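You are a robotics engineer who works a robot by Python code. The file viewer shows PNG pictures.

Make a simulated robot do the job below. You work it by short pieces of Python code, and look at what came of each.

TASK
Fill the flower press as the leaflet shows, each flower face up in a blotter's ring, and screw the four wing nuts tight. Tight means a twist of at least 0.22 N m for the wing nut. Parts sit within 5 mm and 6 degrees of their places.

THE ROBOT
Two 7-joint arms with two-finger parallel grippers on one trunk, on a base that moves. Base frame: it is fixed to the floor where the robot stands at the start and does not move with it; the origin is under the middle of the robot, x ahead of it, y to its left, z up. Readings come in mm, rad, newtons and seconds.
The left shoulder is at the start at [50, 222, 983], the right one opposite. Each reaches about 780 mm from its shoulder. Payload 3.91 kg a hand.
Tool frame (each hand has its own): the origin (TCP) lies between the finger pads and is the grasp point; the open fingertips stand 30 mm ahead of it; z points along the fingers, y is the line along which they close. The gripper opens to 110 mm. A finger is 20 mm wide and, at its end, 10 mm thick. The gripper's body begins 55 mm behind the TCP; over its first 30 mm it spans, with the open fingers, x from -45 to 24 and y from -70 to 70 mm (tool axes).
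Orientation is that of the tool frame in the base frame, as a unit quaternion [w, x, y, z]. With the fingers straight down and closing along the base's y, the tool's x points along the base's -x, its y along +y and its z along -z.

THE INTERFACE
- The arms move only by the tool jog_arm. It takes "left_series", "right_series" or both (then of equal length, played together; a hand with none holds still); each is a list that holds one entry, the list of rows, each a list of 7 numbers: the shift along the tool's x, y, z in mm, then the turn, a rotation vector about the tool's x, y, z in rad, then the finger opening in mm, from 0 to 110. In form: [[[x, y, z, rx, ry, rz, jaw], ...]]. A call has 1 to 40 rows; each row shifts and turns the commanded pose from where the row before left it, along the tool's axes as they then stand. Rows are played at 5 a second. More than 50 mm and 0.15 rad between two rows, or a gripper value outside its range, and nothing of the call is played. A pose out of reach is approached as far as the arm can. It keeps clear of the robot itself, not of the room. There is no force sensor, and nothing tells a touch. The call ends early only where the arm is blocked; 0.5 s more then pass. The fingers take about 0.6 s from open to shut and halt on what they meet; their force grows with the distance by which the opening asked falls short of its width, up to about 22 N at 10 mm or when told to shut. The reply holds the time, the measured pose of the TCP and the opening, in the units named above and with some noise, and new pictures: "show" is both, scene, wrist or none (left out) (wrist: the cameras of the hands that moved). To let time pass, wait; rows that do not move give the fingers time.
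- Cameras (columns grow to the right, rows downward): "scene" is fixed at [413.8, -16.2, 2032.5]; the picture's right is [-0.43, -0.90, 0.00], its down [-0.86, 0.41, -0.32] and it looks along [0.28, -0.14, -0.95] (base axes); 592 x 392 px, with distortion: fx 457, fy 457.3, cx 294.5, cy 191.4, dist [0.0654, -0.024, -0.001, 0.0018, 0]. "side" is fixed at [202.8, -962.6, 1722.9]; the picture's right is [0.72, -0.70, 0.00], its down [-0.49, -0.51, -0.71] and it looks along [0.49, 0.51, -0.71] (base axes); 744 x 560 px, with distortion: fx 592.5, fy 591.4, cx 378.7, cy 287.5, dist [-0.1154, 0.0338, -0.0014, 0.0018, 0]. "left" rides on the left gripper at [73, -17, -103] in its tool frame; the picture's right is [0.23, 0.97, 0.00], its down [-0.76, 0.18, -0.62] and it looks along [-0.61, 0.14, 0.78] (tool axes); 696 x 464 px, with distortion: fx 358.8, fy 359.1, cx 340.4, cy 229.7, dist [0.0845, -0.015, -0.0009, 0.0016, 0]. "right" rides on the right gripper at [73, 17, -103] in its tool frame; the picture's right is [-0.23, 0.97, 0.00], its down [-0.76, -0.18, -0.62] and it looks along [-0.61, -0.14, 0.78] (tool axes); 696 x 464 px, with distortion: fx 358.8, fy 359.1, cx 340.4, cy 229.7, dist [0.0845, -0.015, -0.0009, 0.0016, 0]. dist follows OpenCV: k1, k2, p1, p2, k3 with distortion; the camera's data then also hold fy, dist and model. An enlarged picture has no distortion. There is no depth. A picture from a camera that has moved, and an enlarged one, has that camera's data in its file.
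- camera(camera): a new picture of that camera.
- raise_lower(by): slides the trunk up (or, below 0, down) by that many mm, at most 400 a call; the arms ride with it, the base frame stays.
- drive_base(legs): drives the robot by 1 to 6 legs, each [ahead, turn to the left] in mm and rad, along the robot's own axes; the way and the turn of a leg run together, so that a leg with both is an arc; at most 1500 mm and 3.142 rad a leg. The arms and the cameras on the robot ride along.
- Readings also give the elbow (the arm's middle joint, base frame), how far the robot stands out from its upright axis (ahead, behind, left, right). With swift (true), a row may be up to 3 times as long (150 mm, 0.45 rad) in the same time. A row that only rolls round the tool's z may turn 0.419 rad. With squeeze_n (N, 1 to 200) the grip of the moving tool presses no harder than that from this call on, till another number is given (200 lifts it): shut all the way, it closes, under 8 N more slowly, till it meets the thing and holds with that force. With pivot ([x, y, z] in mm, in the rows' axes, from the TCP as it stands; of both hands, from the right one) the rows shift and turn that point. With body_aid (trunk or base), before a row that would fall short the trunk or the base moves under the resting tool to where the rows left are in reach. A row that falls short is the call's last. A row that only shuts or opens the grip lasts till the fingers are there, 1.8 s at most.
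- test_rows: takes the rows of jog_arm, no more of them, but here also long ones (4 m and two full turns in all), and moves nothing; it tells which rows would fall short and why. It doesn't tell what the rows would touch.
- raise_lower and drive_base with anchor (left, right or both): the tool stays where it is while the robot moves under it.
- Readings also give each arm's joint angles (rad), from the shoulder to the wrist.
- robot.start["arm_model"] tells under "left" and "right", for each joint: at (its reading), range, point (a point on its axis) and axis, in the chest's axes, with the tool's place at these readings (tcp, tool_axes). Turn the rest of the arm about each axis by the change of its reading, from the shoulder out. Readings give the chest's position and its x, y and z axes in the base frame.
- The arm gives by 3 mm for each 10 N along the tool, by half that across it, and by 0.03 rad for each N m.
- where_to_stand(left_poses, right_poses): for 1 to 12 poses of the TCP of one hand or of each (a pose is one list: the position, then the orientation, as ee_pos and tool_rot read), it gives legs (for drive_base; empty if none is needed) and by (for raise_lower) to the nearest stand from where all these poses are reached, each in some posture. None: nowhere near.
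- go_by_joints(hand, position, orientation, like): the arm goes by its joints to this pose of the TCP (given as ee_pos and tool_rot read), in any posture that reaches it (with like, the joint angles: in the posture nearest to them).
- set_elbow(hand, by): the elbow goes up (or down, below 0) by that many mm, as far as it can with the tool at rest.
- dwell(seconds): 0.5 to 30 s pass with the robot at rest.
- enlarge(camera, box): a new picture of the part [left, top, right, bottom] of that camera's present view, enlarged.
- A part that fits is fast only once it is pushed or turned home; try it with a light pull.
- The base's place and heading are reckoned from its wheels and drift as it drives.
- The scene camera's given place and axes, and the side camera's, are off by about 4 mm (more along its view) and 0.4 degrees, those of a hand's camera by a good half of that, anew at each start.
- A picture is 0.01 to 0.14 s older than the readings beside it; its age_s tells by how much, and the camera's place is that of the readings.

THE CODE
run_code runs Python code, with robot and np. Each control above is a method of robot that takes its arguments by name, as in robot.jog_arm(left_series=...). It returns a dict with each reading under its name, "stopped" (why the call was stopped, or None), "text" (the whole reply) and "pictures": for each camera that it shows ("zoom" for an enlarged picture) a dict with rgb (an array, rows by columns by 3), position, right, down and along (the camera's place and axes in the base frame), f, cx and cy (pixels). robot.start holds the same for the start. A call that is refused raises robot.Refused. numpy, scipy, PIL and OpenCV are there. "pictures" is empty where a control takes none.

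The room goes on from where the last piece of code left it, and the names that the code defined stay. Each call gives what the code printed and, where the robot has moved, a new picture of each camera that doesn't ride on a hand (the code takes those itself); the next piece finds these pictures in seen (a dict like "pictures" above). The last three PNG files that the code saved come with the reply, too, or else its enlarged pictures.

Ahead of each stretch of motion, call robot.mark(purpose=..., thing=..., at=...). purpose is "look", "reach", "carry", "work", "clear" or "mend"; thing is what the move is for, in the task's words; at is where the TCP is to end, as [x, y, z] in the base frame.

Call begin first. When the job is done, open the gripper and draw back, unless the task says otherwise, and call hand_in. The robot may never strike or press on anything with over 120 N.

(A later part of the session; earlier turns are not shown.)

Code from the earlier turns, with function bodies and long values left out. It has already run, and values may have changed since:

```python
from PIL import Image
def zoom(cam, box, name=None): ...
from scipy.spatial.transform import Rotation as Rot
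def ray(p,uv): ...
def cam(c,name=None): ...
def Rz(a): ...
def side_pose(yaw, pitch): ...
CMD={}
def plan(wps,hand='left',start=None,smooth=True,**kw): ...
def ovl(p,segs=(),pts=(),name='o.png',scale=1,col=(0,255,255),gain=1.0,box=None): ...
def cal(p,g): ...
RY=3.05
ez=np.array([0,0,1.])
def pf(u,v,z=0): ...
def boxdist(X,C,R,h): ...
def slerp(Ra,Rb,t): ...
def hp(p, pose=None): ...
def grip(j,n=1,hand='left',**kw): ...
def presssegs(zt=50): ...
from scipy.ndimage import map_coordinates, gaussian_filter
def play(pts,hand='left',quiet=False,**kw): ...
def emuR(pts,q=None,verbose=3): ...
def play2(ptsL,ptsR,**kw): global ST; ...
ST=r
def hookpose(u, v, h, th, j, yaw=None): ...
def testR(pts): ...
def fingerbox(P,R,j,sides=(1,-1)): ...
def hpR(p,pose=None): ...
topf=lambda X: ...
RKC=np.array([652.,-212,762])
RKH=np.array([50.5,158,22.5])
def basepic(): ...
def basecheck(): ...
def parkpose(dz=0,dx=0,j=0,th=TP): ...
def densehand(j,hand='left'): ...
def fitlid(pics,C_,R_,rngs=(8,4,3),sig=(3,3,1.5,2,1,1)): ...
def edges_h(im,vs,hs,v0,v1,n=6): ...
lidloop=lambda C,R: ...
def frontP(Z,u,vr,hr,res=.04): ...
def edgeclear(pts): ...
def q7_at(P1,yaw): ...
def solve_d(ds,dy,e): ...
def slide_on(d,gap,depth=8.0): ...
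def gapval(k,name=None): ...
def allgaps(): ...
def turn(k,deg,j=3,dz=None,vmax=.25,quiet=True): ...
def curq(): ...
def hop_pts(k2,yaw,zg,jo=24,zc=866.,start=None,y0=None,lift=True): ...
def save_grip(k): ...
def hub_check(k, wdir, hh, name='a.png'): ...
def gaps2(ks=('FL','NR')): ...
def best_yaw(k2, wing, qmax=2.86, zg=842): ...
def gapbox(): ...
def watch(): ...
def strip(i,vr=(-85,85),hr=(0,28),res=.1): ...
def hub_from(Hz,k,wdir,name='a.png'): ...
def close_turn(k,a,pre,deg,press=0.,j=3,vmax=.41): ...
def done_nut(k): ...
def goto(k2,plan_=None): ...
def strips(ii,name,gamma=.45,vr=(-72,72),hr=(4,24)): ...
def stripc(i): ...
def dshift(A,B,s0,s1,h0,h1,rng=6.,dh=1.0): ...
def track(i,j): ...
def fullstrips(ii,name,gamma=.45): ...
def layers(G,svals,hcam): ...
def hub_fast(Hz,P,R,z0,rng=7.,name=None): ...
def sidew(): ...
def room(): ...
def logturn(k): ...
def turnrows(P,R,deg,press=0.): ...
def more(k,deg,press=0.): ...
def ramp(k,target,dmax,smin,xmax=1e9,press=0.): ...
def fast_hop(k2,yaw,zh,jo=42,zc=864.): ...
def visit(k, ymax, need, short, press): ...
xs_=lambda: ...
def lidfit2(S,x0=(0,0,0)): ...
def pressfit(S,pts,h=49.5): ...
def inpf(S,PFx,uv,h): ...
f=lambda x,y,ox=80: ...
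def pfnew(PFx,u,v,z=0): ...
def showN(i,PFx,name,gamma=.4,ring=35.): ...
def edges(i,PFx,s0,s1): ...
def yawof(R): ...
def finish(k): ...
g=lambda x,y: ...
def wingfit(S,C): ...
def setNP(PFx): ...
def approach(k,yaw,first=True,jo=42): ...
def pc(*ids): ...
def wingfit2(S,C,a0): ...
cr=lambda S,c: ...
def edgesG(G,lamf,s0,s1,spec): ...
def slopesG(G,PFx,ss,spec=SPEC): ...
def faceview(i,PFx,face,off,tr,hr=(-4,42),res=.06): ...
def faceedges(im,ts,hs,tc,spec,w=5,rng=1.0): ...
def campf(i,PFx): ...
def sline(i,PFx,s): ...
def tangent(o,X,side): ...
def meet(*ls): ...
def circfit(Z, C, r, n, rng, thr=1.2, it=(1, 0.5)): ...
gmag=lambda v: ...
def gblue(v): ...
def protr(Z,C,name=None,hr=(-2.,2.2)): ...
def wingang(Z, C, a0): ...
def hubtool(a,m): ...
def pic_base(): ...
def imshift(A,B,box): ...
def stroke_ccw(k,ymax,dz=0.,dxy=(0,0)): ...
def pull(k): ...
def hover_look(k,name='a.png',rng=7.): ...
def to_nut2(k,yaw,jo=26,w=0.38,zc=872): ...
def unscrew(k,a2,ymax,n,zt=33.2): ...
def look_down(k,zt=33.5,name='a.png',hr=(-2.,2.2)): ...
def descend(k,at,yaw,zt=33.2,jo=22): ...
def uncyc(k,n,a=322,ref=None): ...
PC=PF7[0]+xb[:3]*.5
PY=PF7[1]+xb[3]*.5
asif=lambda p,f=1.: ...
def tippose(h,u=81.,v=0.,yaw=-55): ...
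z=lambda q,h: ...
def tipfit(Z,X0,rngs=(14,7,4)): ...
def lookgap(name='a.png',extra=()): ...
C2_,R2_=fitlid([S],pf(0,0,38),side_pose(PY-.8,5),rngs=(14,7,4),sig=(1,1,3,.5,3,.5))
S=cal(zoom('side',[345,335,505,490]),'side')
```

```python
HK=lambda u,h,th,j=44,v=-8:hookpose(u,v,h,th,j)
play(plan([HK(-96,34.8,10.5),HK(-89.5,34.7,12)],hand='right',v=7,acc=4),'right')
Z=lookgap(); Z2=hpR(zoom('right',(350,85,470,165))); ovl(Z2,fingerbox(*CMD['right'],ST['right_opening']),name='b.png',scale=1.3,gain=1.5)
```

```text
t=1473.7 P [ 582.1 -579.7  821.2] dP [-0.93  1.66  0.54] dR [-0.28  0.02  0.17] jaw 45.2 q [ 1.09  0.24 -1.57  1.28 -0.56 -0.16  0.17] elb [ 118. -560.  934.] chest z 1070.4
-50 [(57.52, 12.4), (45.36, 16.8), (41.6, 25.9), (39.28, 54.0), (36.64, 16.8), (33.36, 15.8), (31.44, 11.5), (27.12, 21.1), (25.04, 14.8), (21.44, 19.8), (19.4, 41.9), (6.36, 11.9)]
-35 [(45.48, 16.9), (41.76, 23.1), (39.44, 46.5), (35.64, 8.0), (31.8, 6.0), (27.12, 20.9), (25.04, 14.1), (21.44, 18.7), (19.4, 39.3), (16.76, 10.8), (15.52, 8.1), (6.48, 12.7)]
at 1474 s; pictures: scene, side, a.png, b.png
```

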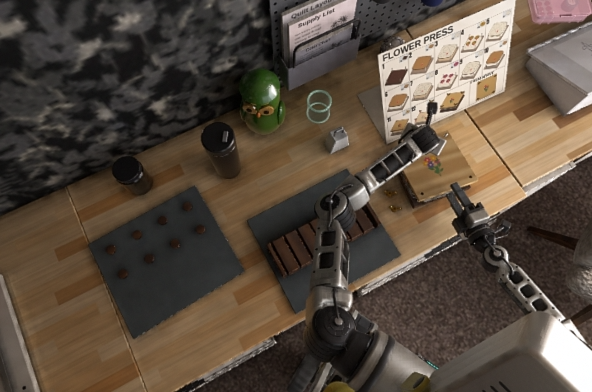

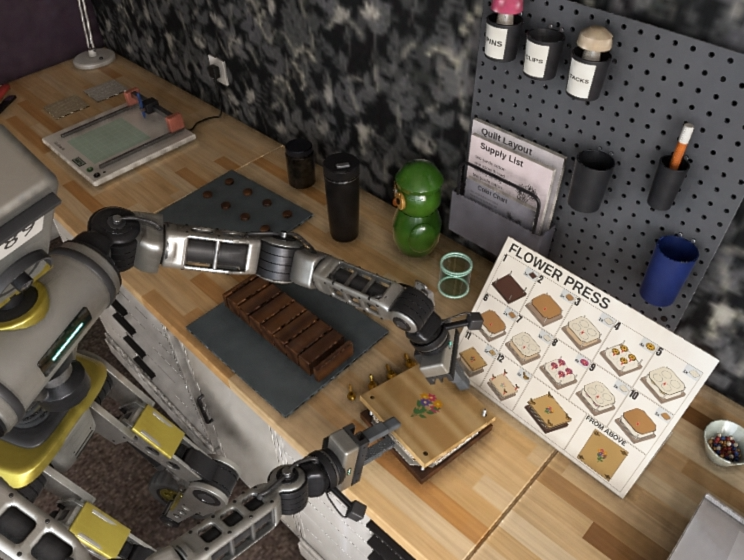

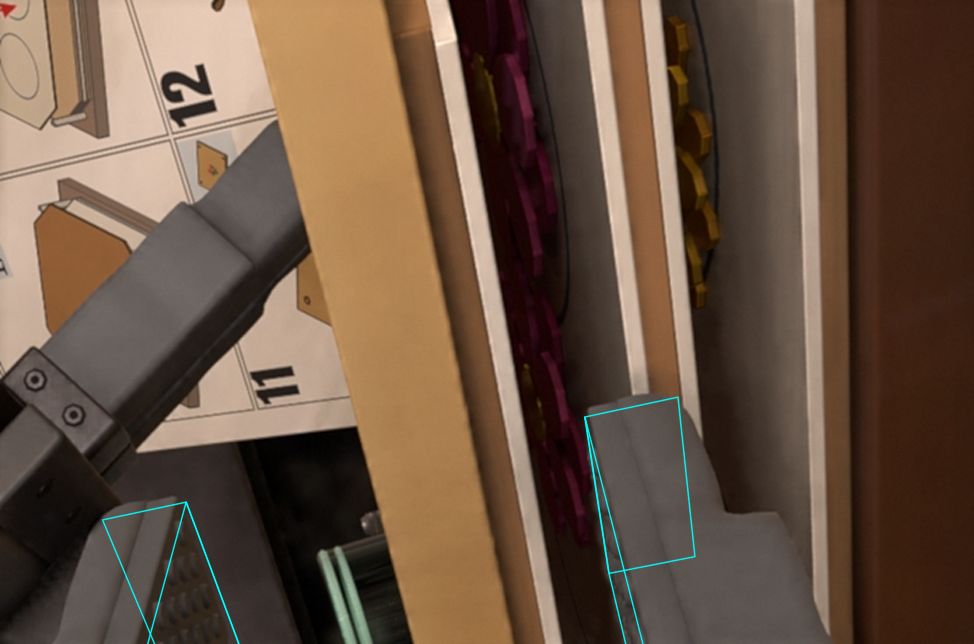

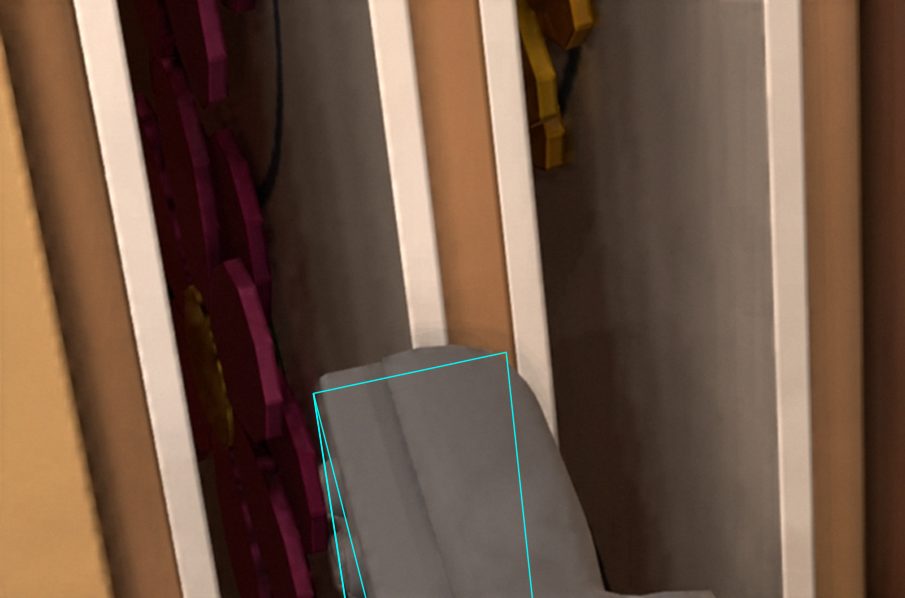

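```python
def gapnow(u=-84.,box=(260,20,470,160),v0=-42):
    Z=hpR(zoom('right',box)); im,vs,hs=frontP(Z,u,(v0-4,v0+4),(2,56),res=.05); pr=gaussian_filter(np.log(im.mean(1)+4),(1.5,0)); b=pr[:,2]; g=np.gradient(b)
    # white sheet edges: bright bands about 2 mm high
    w=np.convolve(b,np.ones(30)/30,'same'); pk=[i for i in range(20,len(w)-20) if w[i]==w[max(0,i-30):i+31].max() and w[i]>w.max()-.55]
    out=[]
    for i in pk:
        a=np.arange(max(0,i-36),i); c=np.arange(i,min(len(g),i+36)); out.append((round(float(hs[a[g[a].argmax()]]),2),round(float(hs[c[g[c].argmin()]]),2)))
    return out,Z
e,Z=gapnow(); print(e); assert len(e)>=3
top,pack=e[0][1],e[1][0]; assert 11.3<top-pack<16 and 35<top<48
h=(top+pack)/2+4.9
play([HK(-89,h-(h-34.7)*.4,12),HK(-88.5,h,12)],'right',quiet=True)
e,Z=gapnow(); print(e); top,pack=e[0][1],e[1][0]; assert 11.3<top-pack<16 and 35<top<48
h=(top+pack)/2+4.9
play([HK(-86.5,h,12),HK(-83.5,h,12),HK(-80,h-.4,12),HK(-77.5,h-.7,12)],'right'); HT=h-.7
Z=lookgap(); print(gapnow()[0]); S=cal(zoom('side',[345,335,505,490]),'side'); ovl(S,presssegs(49.5),name='b.png',scale=1.2)
```

```text
[(41.55, 39.25), (26.9, 24.85), (21.25, 19.2), (6.15, 4.1)]
[(42.3, 40.0), (27.7, 25.65), (22.05, 20.0), (6.55, 4.5)]
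t=1475.9 P [ 594.6 -580.8  824.8] dP [-0.37  1.73  0.79] dR [-0.28  0.02  0.17] jaw 45.2 q [ 1.1   0.2  -1.57  1.23 -0.55 -0.14  0.17] elb [ 130. -558.  938.] chest z 1070.4
-50 [(57.88, 20.0), (45.6, 15.4), (41.88, 28.4), (39.56, 53.3), (33.04, 9.4), (32.76, 12.4), (27.52, 22.6), (25.48, 14.4), (21.92, 20.9), (19.92, 35.8), (16.32, 8.7), (6.08, 13.2)]
-35 [(45.76, 15.1), (42.04, 25.5), (39.72, 53.8), (39.12, 9.4), (33.28, 4.2), (27.56, 22.3), (25.48, 13.4), (21.88, 20.1), (19.84, 31.2), (17.84, 10.4), (16.64, 7.5), (6.2, 12.5)]
[(41.8, 39.5), (27.3, 25.25), (21.65, 19.65)]
at 1476 s; pictures: scene, side, a.png, b.png
```

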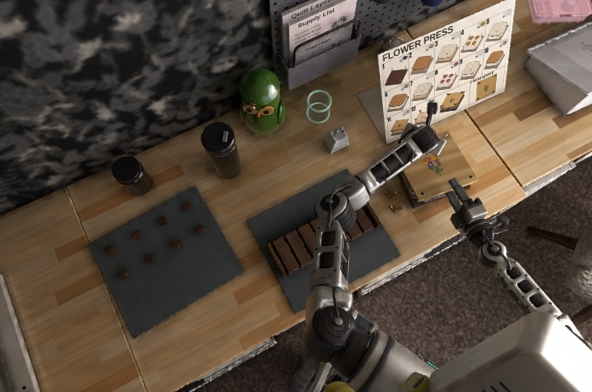

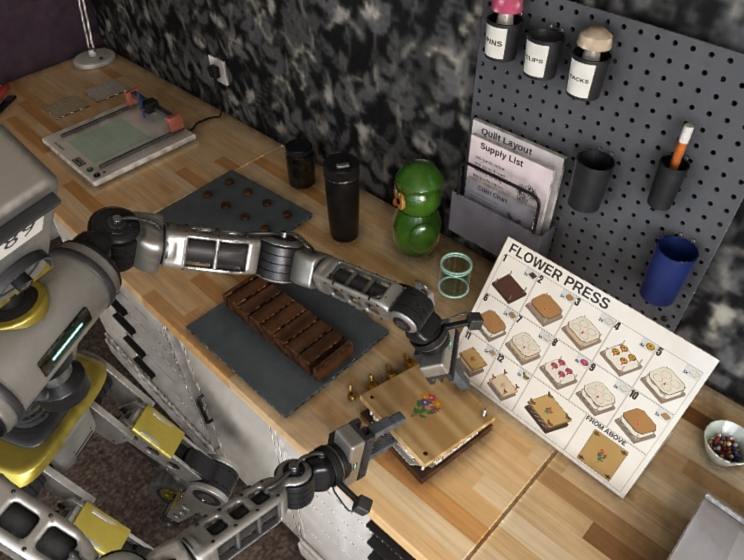

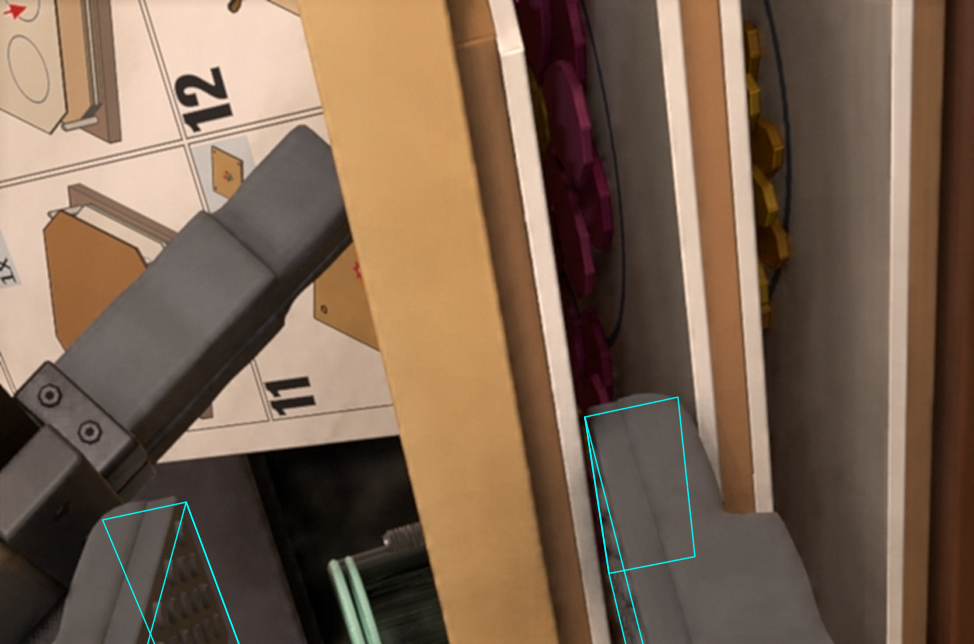

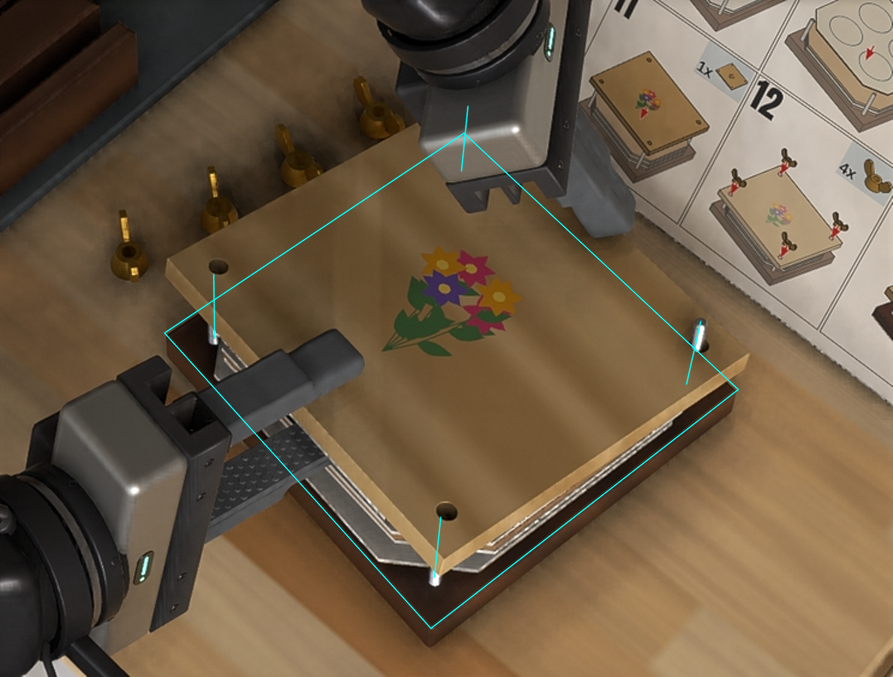

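```python
play([tippose(h,83.5,1) for h in(32.6,33.6,34.6,35.6,36.4)])
Z=lookgap(); print(gapnow()[0]); S=cal(zoom('side',[345,335,505,490]),'side'); ovl(S,presssegs(49.5),name='b.png',scale=1.2)
```

```text
t=1477.2 P [ 777.8 -586.5  825.1] dP [ 0.71  0.06 -0.48] dR [-0.15  0.19  0.21] jaw 0.0 q [ 1.14  0.52 -0.96  1.01  0.83 -1.2  -2.68] elb [ 650. -228.  972.] chest z 1070.3
-50 [(57.16, 19.5), (44.84, 16.7), (41.2, 29.5), (38.88, 54.6), (33.88, 18.2), (32.88, 10.8), (30.84, 13.2), (24.64, 20.5), (22.6, 14.4), (19.08, 20.8), (17.08, 41.9), (6.56, 13.6)]
-35 [(44.88, 16.3), (41.2, 26.1), (38.88, 51.9), (37.92, 8.4), (37.12, 6.2), (35.68, 9.0), (31.44, 4.2), (24.64, 19.5), (22.6, 13.8), (19.08, 20.3), (17.04, 35.2), (6.68, 12.1)]
[(41.05, 38.75), (24.4, 22.4), (18.85, 16.9)]
at 1477 s; pictures: scene, side, a.png, b.png
```

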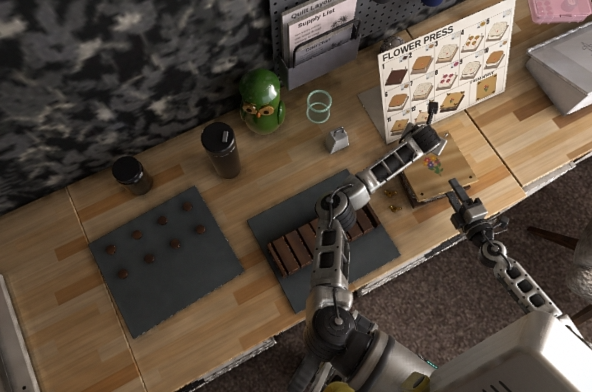

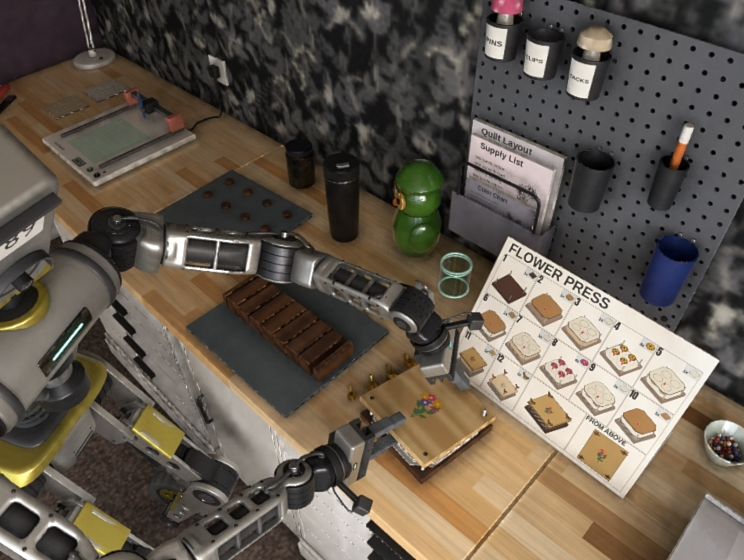

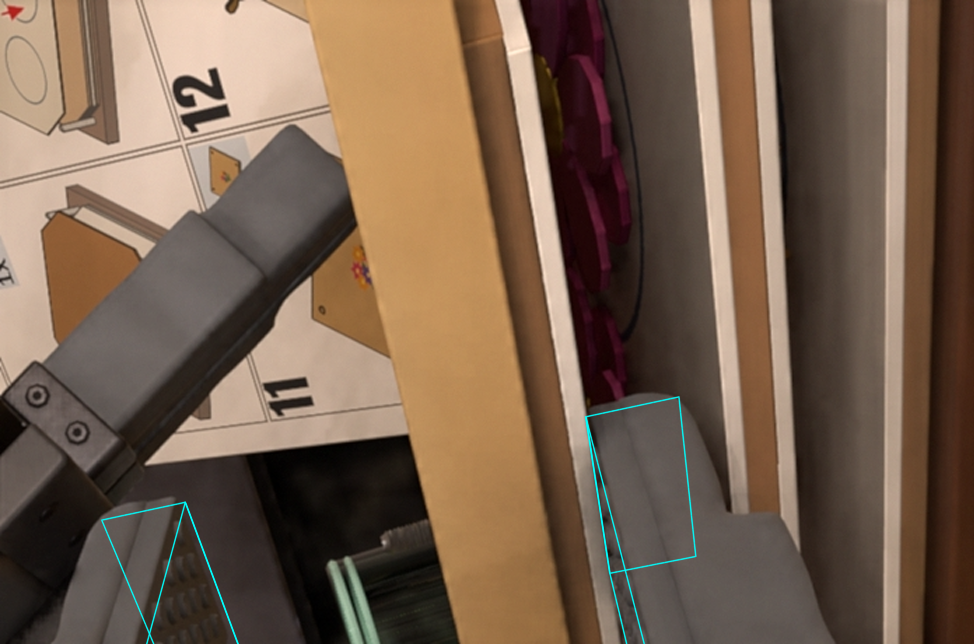

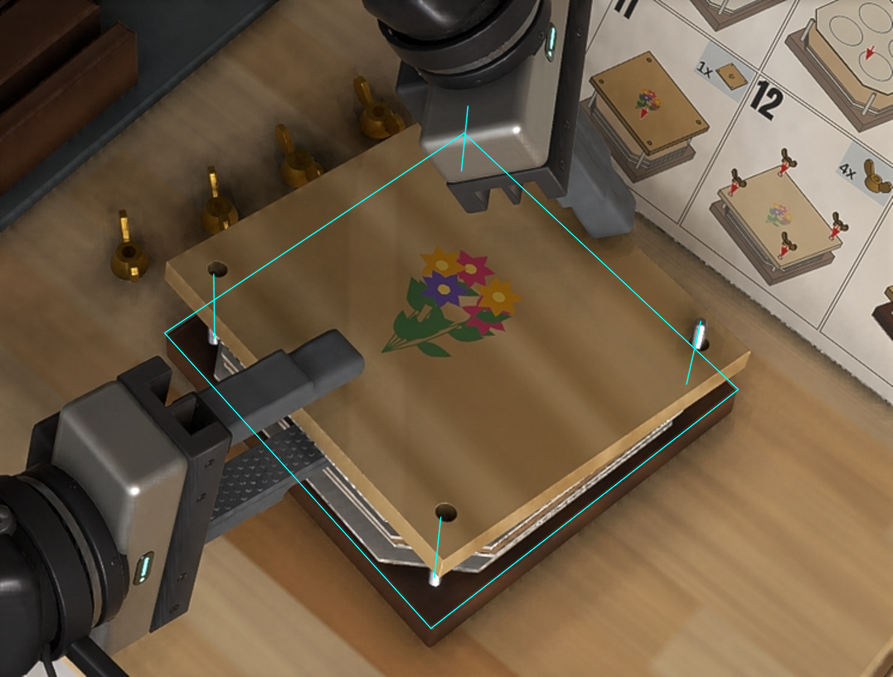

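```python
P,R=CMD['right']; j=ST['right_opening']
for uv in[(587,411),(640,395),(680,403),(700,450),(722,512),(778,514),(798,560),(818,640)]:
    o,v=ray(Z,(np.array(uv)+.5)/1.4-.5); o=R.T@(o-P); v=R.T@v; X=o+v*(-10-o[0])/v[0]; print(uv,'thickness',round(X[1]-j/2,1),'z',round(X[2],1))
Zf=hpR(cam('right')); ovl(Zf,fingerbox(P,R,j),name='a.png',scale=1.4)
print(gapnow()[0],ST['time_s'])
```

```text
(587, 411) thickness 2.2 z 73.8
(640, 395) thickness 10.0 z 75.3
(680, 403) thickness 14.8 z 70.1
(700, 450) thickness 15.0 z 55.3
(722, 512) thickness 14.7 z 38.6
(778, 514) thickness 20.7 z 35.6
(798, 560) thickness 20.6 z 25.0
(818, 640) thickness 19.0 z 9.5
[(41.05, 38.75), (24.4, 22.4), (18.85, 16.9)] 1477.2
at 1477 s; pictures: a.png
```

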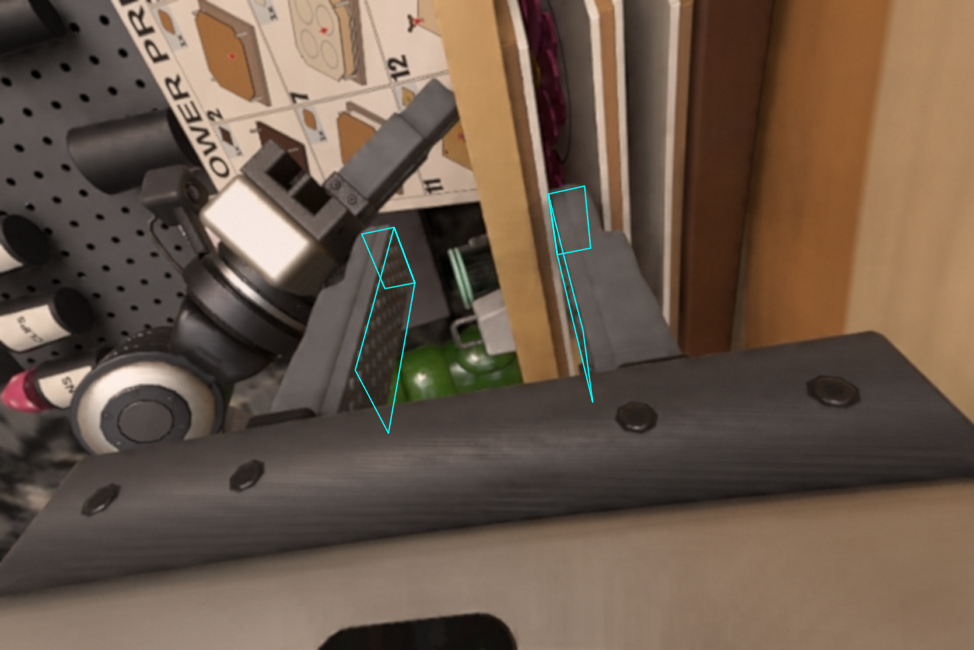

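```python
for uv in[(587,411),(640,395),(680,403),(700,450),(722,512),(778,514),(798,560),(818,640)]:
    o,v=ray(Z,(np.array(uv)+.5)/1.4-.5); o=R.T@(o-P); v=R.T@v; X=o+v*(10-o[0])/v[0]; print(uv,'thickness',round(X[1]-j/2,1),'z',round(X[2],1))
for uv in[(625,233),(650,290),(678,353)]:
    o,v=ray(Zf,(np.array(uv)+.5)/1.4-.5); o=R.T@(o-P); v=R.T@v; X=o+v*(10-o[0])/v[0]; print(uv,'thickness',round(X[1]-j/2,1),'z',round(X[2],1))
print(topf(P+R@[0,j/2,30]),HT)
```

```text
(587, 411) thickness 0.3 z 31.2
(640, 395) thickness 6.2 z 32.3
(680, 403) thickness 9.9 z 28.4
(700, 450) thickness 10.0 z 17.1
(722, 512) thickness 9.8 z 4.5
(778, 514) thickness 14.3 z 2.2
(798, 560) thickness 14.2 z -5.8
(818, 640) thickness 13.0 z -17.6
(625, 233) thickness 14.6 z 1.2
(650, 290) thickness 14.3 z -21.6
(678, 353) thickness 14.0 z -39.8
[-77.65  -8.    37.37] 38.05
at 1477 s; pictures: none, as the robot has not moved
```

```python
hk=lambda u,th,j=44,he=38.85:HK(u,he+(.65 if j==44 else 0)-(u+84)*np.tan(np.radians(th)),th,j)
ptsL=[tippose(h,83.5,1) for h in(35.7,35.0,34.5)]
ptsR=[hk(-77.5,11.4),hk(-77.3,10.4),hk(-76.5,9.3),hk(-74.5,8.3),hk(-71.5,7.6),hk(-68,7.3),hk(-64.8,7.2),hk(-62.2,7.2),hk(-60.8,7.2)]
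print(testR(ptsR),edgeclear(ptsR)); play2(ptsL,ptsR)
Z=lookgap(); print(gapnow()[0]); S=cal(zoom('side',[345,335,505,490]),'side'); ovl(S,presssegs(49.5),name='b.png',scale=1.2)
```

```text
every row is in reach [26.1, 24.6, 22.8, 21.1, 19.7, 18.8, 18.3, 18.0, 17.8]
left 1479.5 [ 776.4 -585.3  825.8] [-0.69  1.26  2.12] [-0.11  0.04  0.25] 0.0 [1.138, 0.524, -0.965, 1.019, 0.831, -1.197, -2.679]
right 1479.5 [ 609.2 -583.1  820.4] [-0.16  0.85  0.04] [ 0.15 -0.03 -0.2 ] 45.6 [0.916, 0.11, -1.29, 1.112, -0.747, -0.017, 0.087]
-50 [(57.44, 18.7), (45.28, 18.8), (41.64, 32.1), (39.48, 58.5), (33.0, 20.0), (30.16, 14.2), (25.56, 23.6), (23.56, 16.0), (20.04, 24.3), (18.12, 34.0), (7.28, 12.8), (5.68, 119.4)]
-35 [(45.2, 18.2), (41.56, 27.3), (39.4, 45.8), (37.24, 7.1), (36.88, 8.9), (35.72, 8.2), (25.44, 22.2), (23.44, 15.0), (19.88, 22.7), (17.88, 46.5), (7.24, 13.3), (5.12, 89.4)]
[(41.5, 39.4), (25.35, 23.35), (19.8, 17.85)]
at 1479 s; pictures: scene, side, a.png, b.png
```

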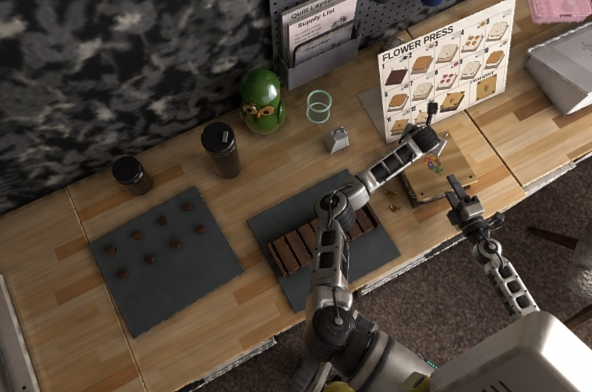

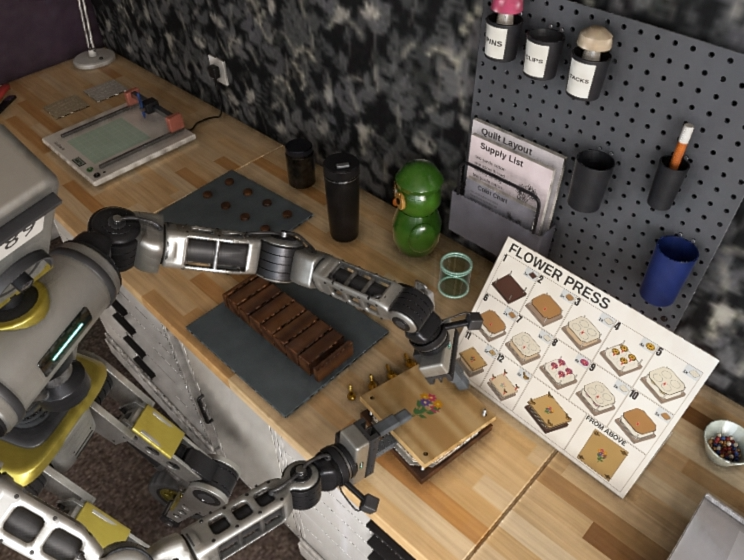

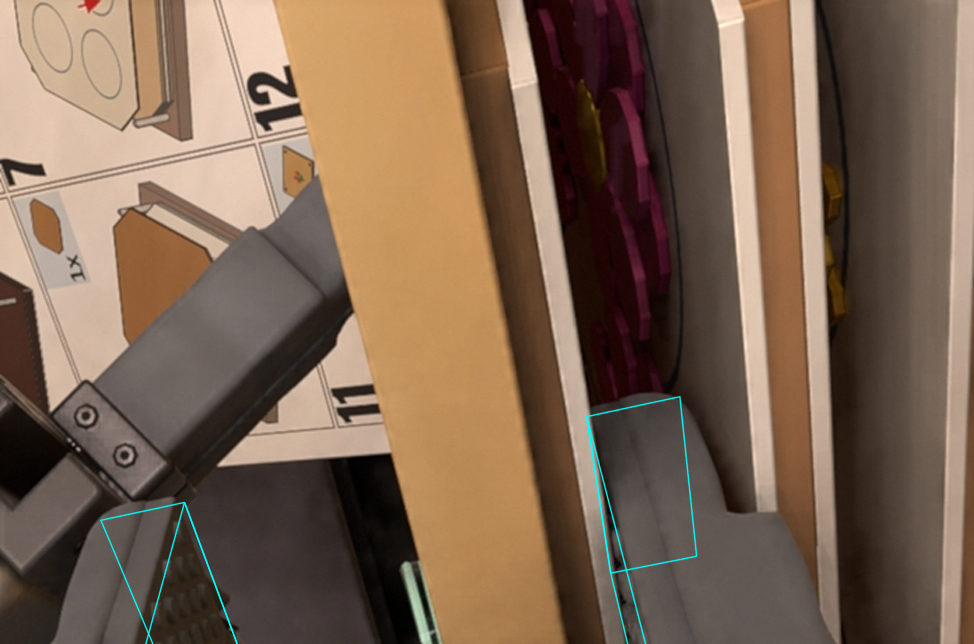

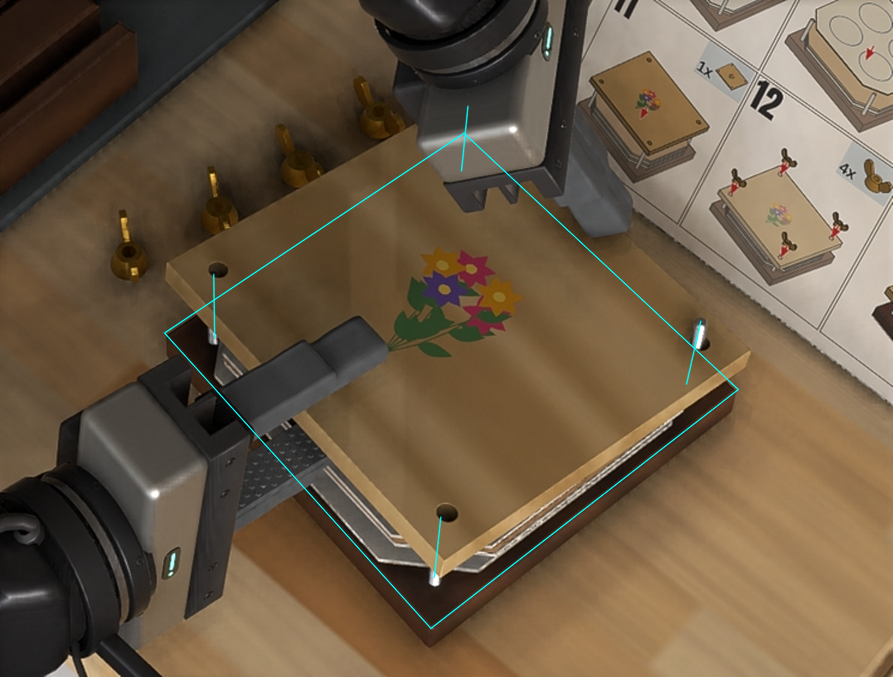

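```python
hs_=38.95-(23.2)*np.tan(np.radians(7.2))
ptsR=[HK(-60.8,hs_+d,7.2,j) for j,d in((41,.6),(36,.6),(30.5,.6),(25.5,.5),(21.5,.4),(19,.2))]; Pg,Rg,_=HK(-60.8,hs_,7.2,17.3); ptsR+=[(Pg,Rg,16),(Pg,Rg,0)]
ptsL=[tippose(h,83.5,1) for h in(35.5,37.5)]+plan([tippose(134,78,1)],start=tippose(37.5,83.5,1),v=26,acc=7)
print(len(ptsL),len(ptsR),edgeclear([(p[0],p[1],max(p[2],17.3)) for p in ptsR])); play2(ptsL,ptsR,squeeze_n=200); grip(0,1,'right')
Z=lookgap(); S=cal(zoom('side',[345,335,505,490]),'side'); Cs_=cal(zoom('scene',[385,120,495,215]),'scene')
LW=hp(zoom('left',(150,30,660,370)))
C2_,R2_=fitlid([S,Cs_],pf(1,-.3,38.7),side_pose(PY-.7,7),rngs=(8,4,3),sig=(1.5,1.5,2,.7,1,.5)); print(topf(C2_))
ovl(S,presssegs(49.5)[:4]+lidloop(C2_,R2_),name='b.png',scale=1.2); ovl(LW,presssegs(49.5)[:4]+lidloop(C2_,R2_),name='c.png',scale=1.2)
```

```text
9 8 [16.4, 13.9, 11.2, 8.6, 6.5, 5.0, 4.0, 4.0]
left 1481.7 [ 771.3 -585.7  922.6] [-0.32  0.32 -0.58] [-0.11  0.04  0.25] 0.0 [1.293, 0.539, -0.929, 1.089, 0.876, -1.407, -2.681]
right 1481.7 [ 607.6 -583.9  806.5] [-0.1  -0.12 -0.06] [-0.12  0.27 -0.12] 17.1 [0.864, 0.087, -1.222, 1.073, -0.789, 0.026, 0.044]
t=1482.0 P [ 607.6 -584.   806.5] dP [-0.1  -0.22 -0.06] dR [-0.05  0.32 -0.07] jaw 17.1 q [ 0.86  0.09 -1.22  1.07 -0.79  0.03  0.04] elb [ 141. -513.  884.] chest z 1070.4
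-50 [(40.72, 28.6), (38.72, 17.0), (32.8, 14.1), (30.04, 11.9), (29.08, 24.2), (27.4, 12.1), (24.96, 25.8), (22.92, 17.8), (19.32, 24.5), (17.32, 52.5), (13.44, 11.8), (6.8, 14.3)]
-35 [(45.2, 11.2), (40.76, 24.9), (38.72, 17.5), (32.8, 9.6), (24.96, 23.5), (22.92, 15.9), (19.28, 23.4), (17.24, 49.4), (14.8, 10.7), (13.92, 10.4), (13.64, 12.7), (6.88, 13.5)]
fit [-0.66 -1.61 -1.4   0.85 -0.24  0.22] n [196, 149] med 0.48
lid [ 697.84 -586.58  795.5 ] yaw -5.46 tilt 7.24 roll 0.22
[ 0.5  -1.97 37.3 ]
at 1483 s; pictures: scene, side, a.png, b.png, c.png
```

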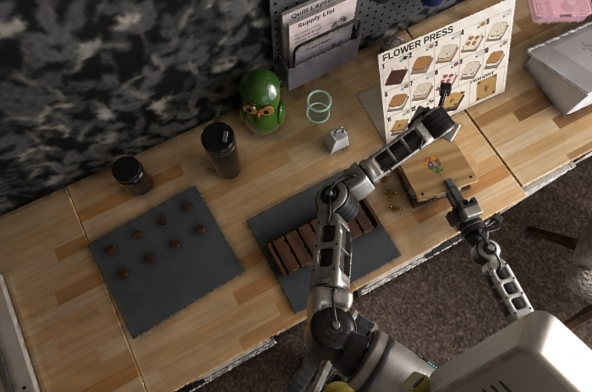

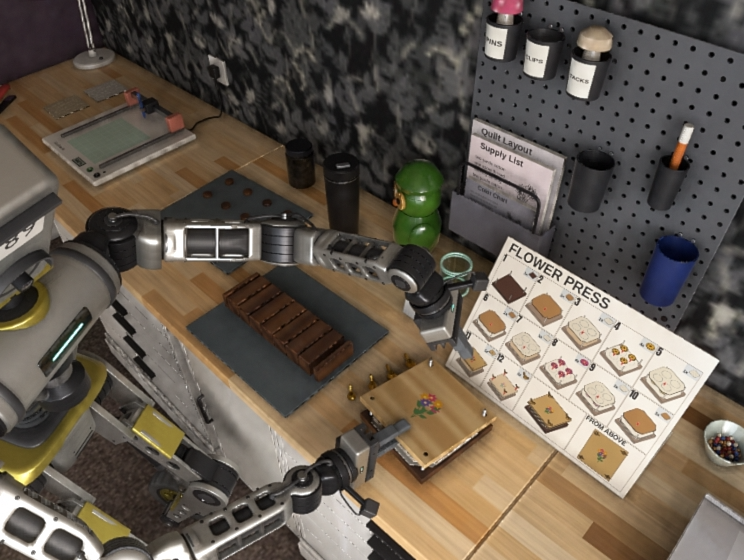

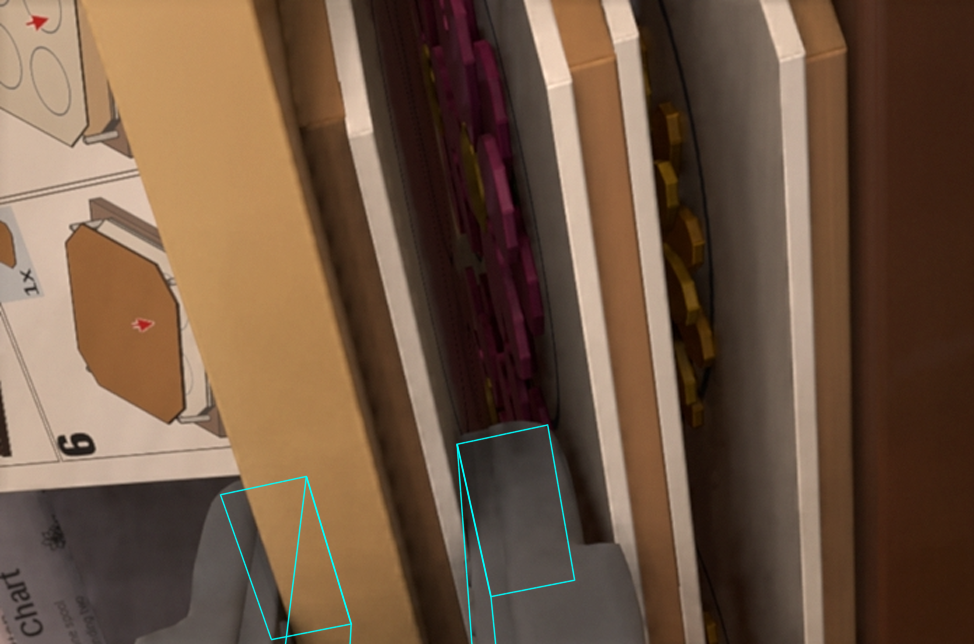

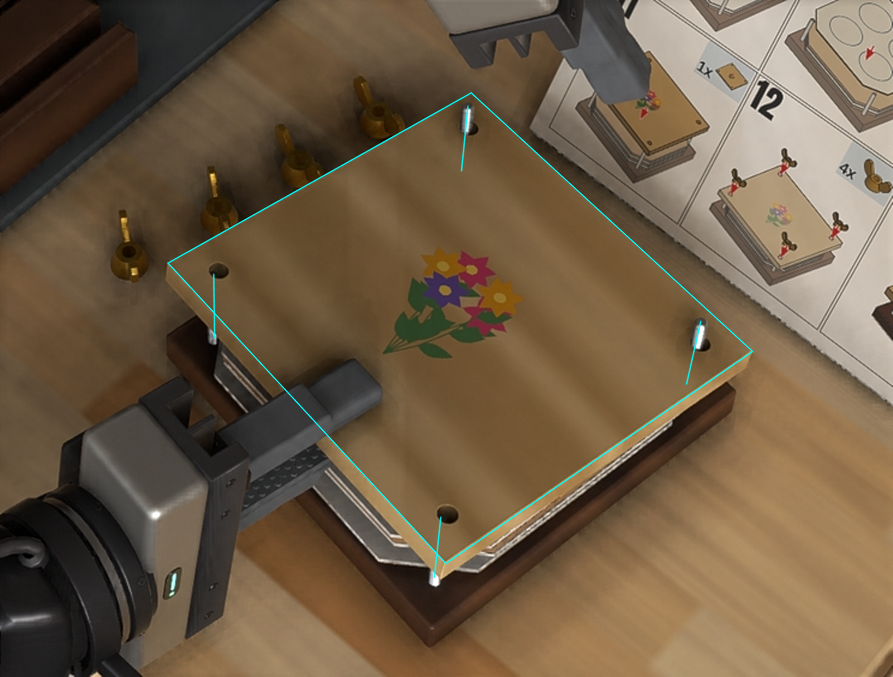

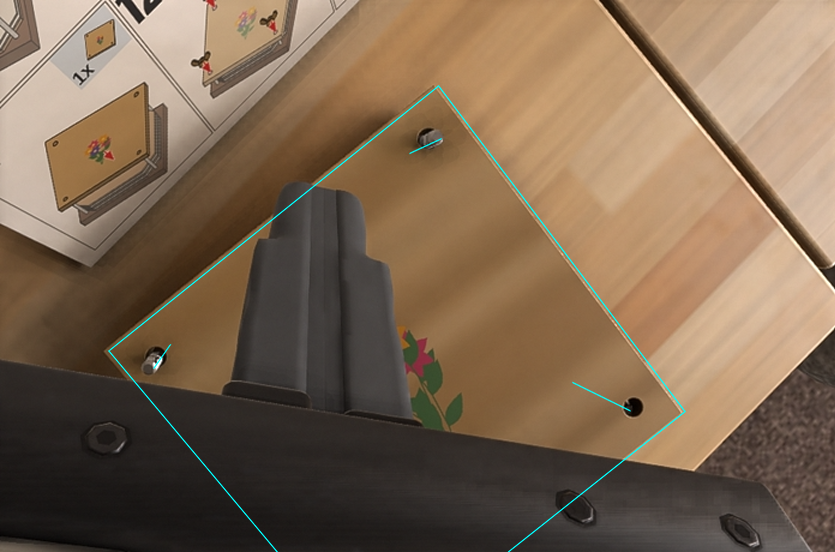

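```python
P,R=CMD['right']; G0=(P.copy(),R.copy()); LT=(R.T@(C2_-P),R.T@R2_); print(LT[0])
F0=pf(74,-8,30); FH=R.T@(F0-P)
def aboutF(dz,th,F0=F0,FH=FH): R_=side_pose(PY,th); return F0+ez*dz-R_@FH,R_,0
def basepic(): return zoom('side',[395,455,455,500])['rgb']
BP0=basepic()
def basecheck(): s=imshift(BP0,basepic(),(250,180,460,420)); print('base shift px',s); return s
pts=[aboutF(.5,7.2),aboutF(1.2,7.1),aboutF(2.2,7.0)]+plan([aboutF(8,6.4),aboutF(16,4.6),aboutF(24,3)],hand='right',start=aboutF(2.2,7.0),v=4,acc=3,w=0.02)
print(len(pts),testR(pts),edgeclear(pts))
robot.mark(purpose='mend',thing='lid',at=[float(v) for v in aboutF(56,2)[0]])
play(pts,'right'); s=basecheck(); Image.fromarray(basepic()).save('c.png')
if abs(s[0])+abs(s[1])<12:
    play(plan([aboutF(36,2.5),aboutF(56,2)],hand='right',v=8,acc=4),'right'); basecheck()
zoom('side',[345,325,510,490],'a.png'); zoom('right',[200,0,560,240],'b.png')
```

```text
[-6.03 -0.31 90.66]
8 every row is in reach [4.5, 4.8, 5.4, 7.6, 9.4, 9.7, 10.6, 11.5]
t=1487.5 P [ 607.7 -584.8  817.3] dP [ 0.9  -1.11 -1.24] dR [-0.07  0.27  0.06] jaw 17.1 q [ 0.77  0.05 -1.04  1.07 -0.85  0.11 -0.07] elb [ 141. -497.  862.] chest z 1070.4
base shift px (np.int64(0), np.int64(0), 0.98)
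t=1489.5 P [ 606.3 -582.2  846.4] dP [-0.41  1.49 -1.27] dR [ 0.11  0.81 -0.29] jaw 17.1 q [ 0.86  0.12 -1.18  1.17 -0.79  0.01  0.03] elb [ 134. -519.  884.] chest z 1070.4
base shift px (np.int64(0), np.int64(0), 0.98)
at 1490 s; pictures: scene, side, c.png, a.png, b.png
```

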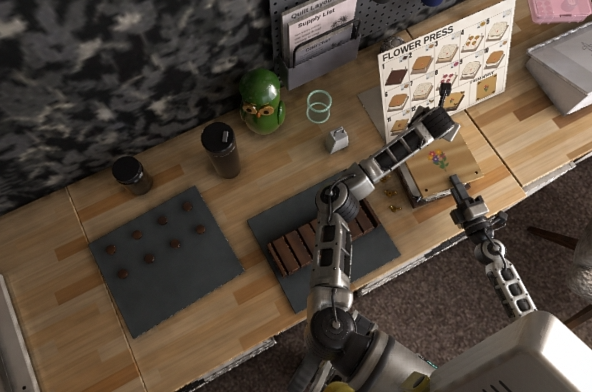

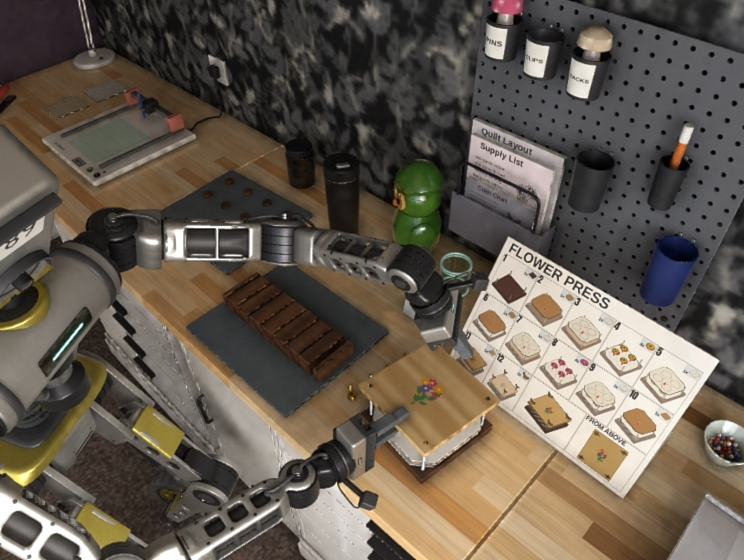

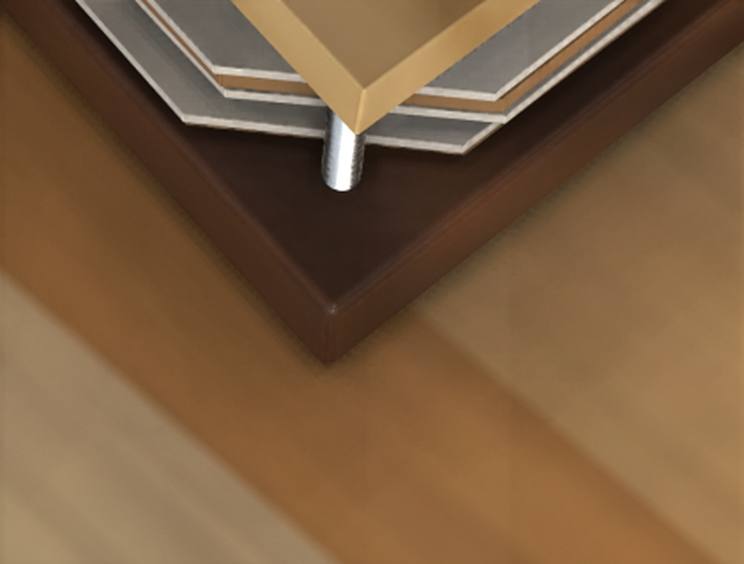

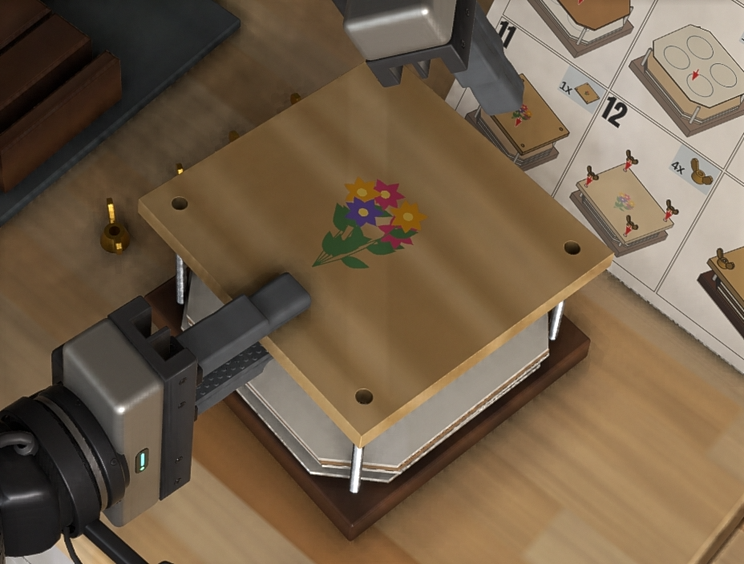

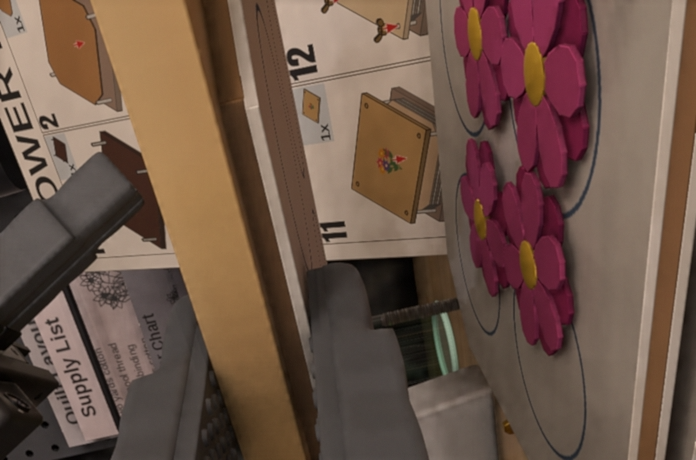

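```python
P,R=CMD['right']; S=cal(zoom('side',[345,325,510,490]),'side'); Cs_=cal(zoom('scene',[385,115,500,215]),'scene')
C3_,R3_=fitlid([S,Cs_],P+R@LT[0]-ez*2,R@LT[1],rngs=(10,5,3),sig=(2,2,3,1,2,1)); LT2=(R.T@(C3_-P),R.T@R3_); print(LT2[0],np.degrees(Rot.from_matrix(LT2[1]).as_rotvec()))
ovl(S,lidloop(C3_,R3_),name='c.png',scale=1.1)
Pk,Rk,_=parkpose(16,-4,th=6.)
pts=plan([(P+[-10,75,4],slerp(R,Rk,.3),0),(np.array([568,-335,850.]),slerp(R,Rk,.9),0),(Pk,Rk,0)],hand='right',v=34,acc=7)
def swlow(P_,R_):
    C=P_+R_@LT2[0]; Rl_=R_@LT2[1]; return np.array([C+Rl_@[a,12,b] for a in np.linspace(-90,90,13) for b in np.linspace(-90,90,13)])
print(len(pts),testR(pts+plan([parkpose(0,-4,th=6.)],hand='right',start=pts[-1])),edgeclear(pts))
print('over posts',[round(float(boxdist(swlow(*p[:2]),PC+[0,0,15],Rz(PY),[78,78,34.5]).min())) for p in pts]); print('over rack',[round(float(boxdist(swlow(*p[:2]),RKC+[0,0,1.5],Rz(RY),RKH).min())) for p in pts])
HL_=CMD['left'][0]+densehand(0)@CMD['left'][1].T; print('to left hand',[round(float(np.linalg.norm((swlow(*p[:2])+ez*18)[:,None]-HL_[None],axis=2).min())) for p in pts]); o=emuR(pts,verbose=4)
```

```text
fit [-1.16  0.83 -0.54 -0.03 -0.57 -0.09] n [192, 152] med 0.49
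lid [ 696.32 -585.71  842.27] yaw -5.49 tilt 2.61 roll 0.12
[-6.75  2.28 89.51] [-0.61 -0.12  0.11]
14 every row is in reach [40.2, 41.3, 42.8, 44.4, 45.0, 45.4, 40.6, 40.8, 40.8, 40.7, 35.5, 26.8, 25.3, 22.1]
over posts [19, 20, 19, 19, 18, 17, 15, 30, 55, 83, 105, 120, 131, 136]
over rack [119, 109, 93, 75, 56, 43, 41, 39, 38, 35, 29, 20, 13, 10]
to left hand [47, 47, 47, 47, 50, 64, 90, 113, 125, 143, 162, 179, 192, 198]
1 [ 606. -577.  848.] [ 0.85  0.12 -1.17  1.19 -0.79 -0.    0.02] E [ 132. -518.  879.] W [ 417. -560.  855.] 0.0
5 [ 594. -493.  852.] [ 0.93  0.18 -1.46  1.47 -0.66 -0.28  0.06] E [ 123. -537.  896.] W [ 405. -484.  863.] 0.0
9 [ 573. -368.  851.] [ 0.94  0.11 -1.66  1.72 -0.55 -0.6  -0.05] E [ 141. -526.  893.] W [ 384. -372.  868.] 0.0
13 [ 563. -288.  829.] [ 0.84 -0.01 -1.76  1.73 -0.62 -0.74 -0.08] E [ 160. -491.  870.] W [ 374. -298.  849.] 0.0
14 [ 562. -283.  826.] [ 0.83 -0.01 -1.76  1.73 -0.63 -0.74 -0.08] E [ 161. -487.  867.] W [ 373. -293.  846.] 0.0
at 1494 s; pictures: scene, side, c.png
```

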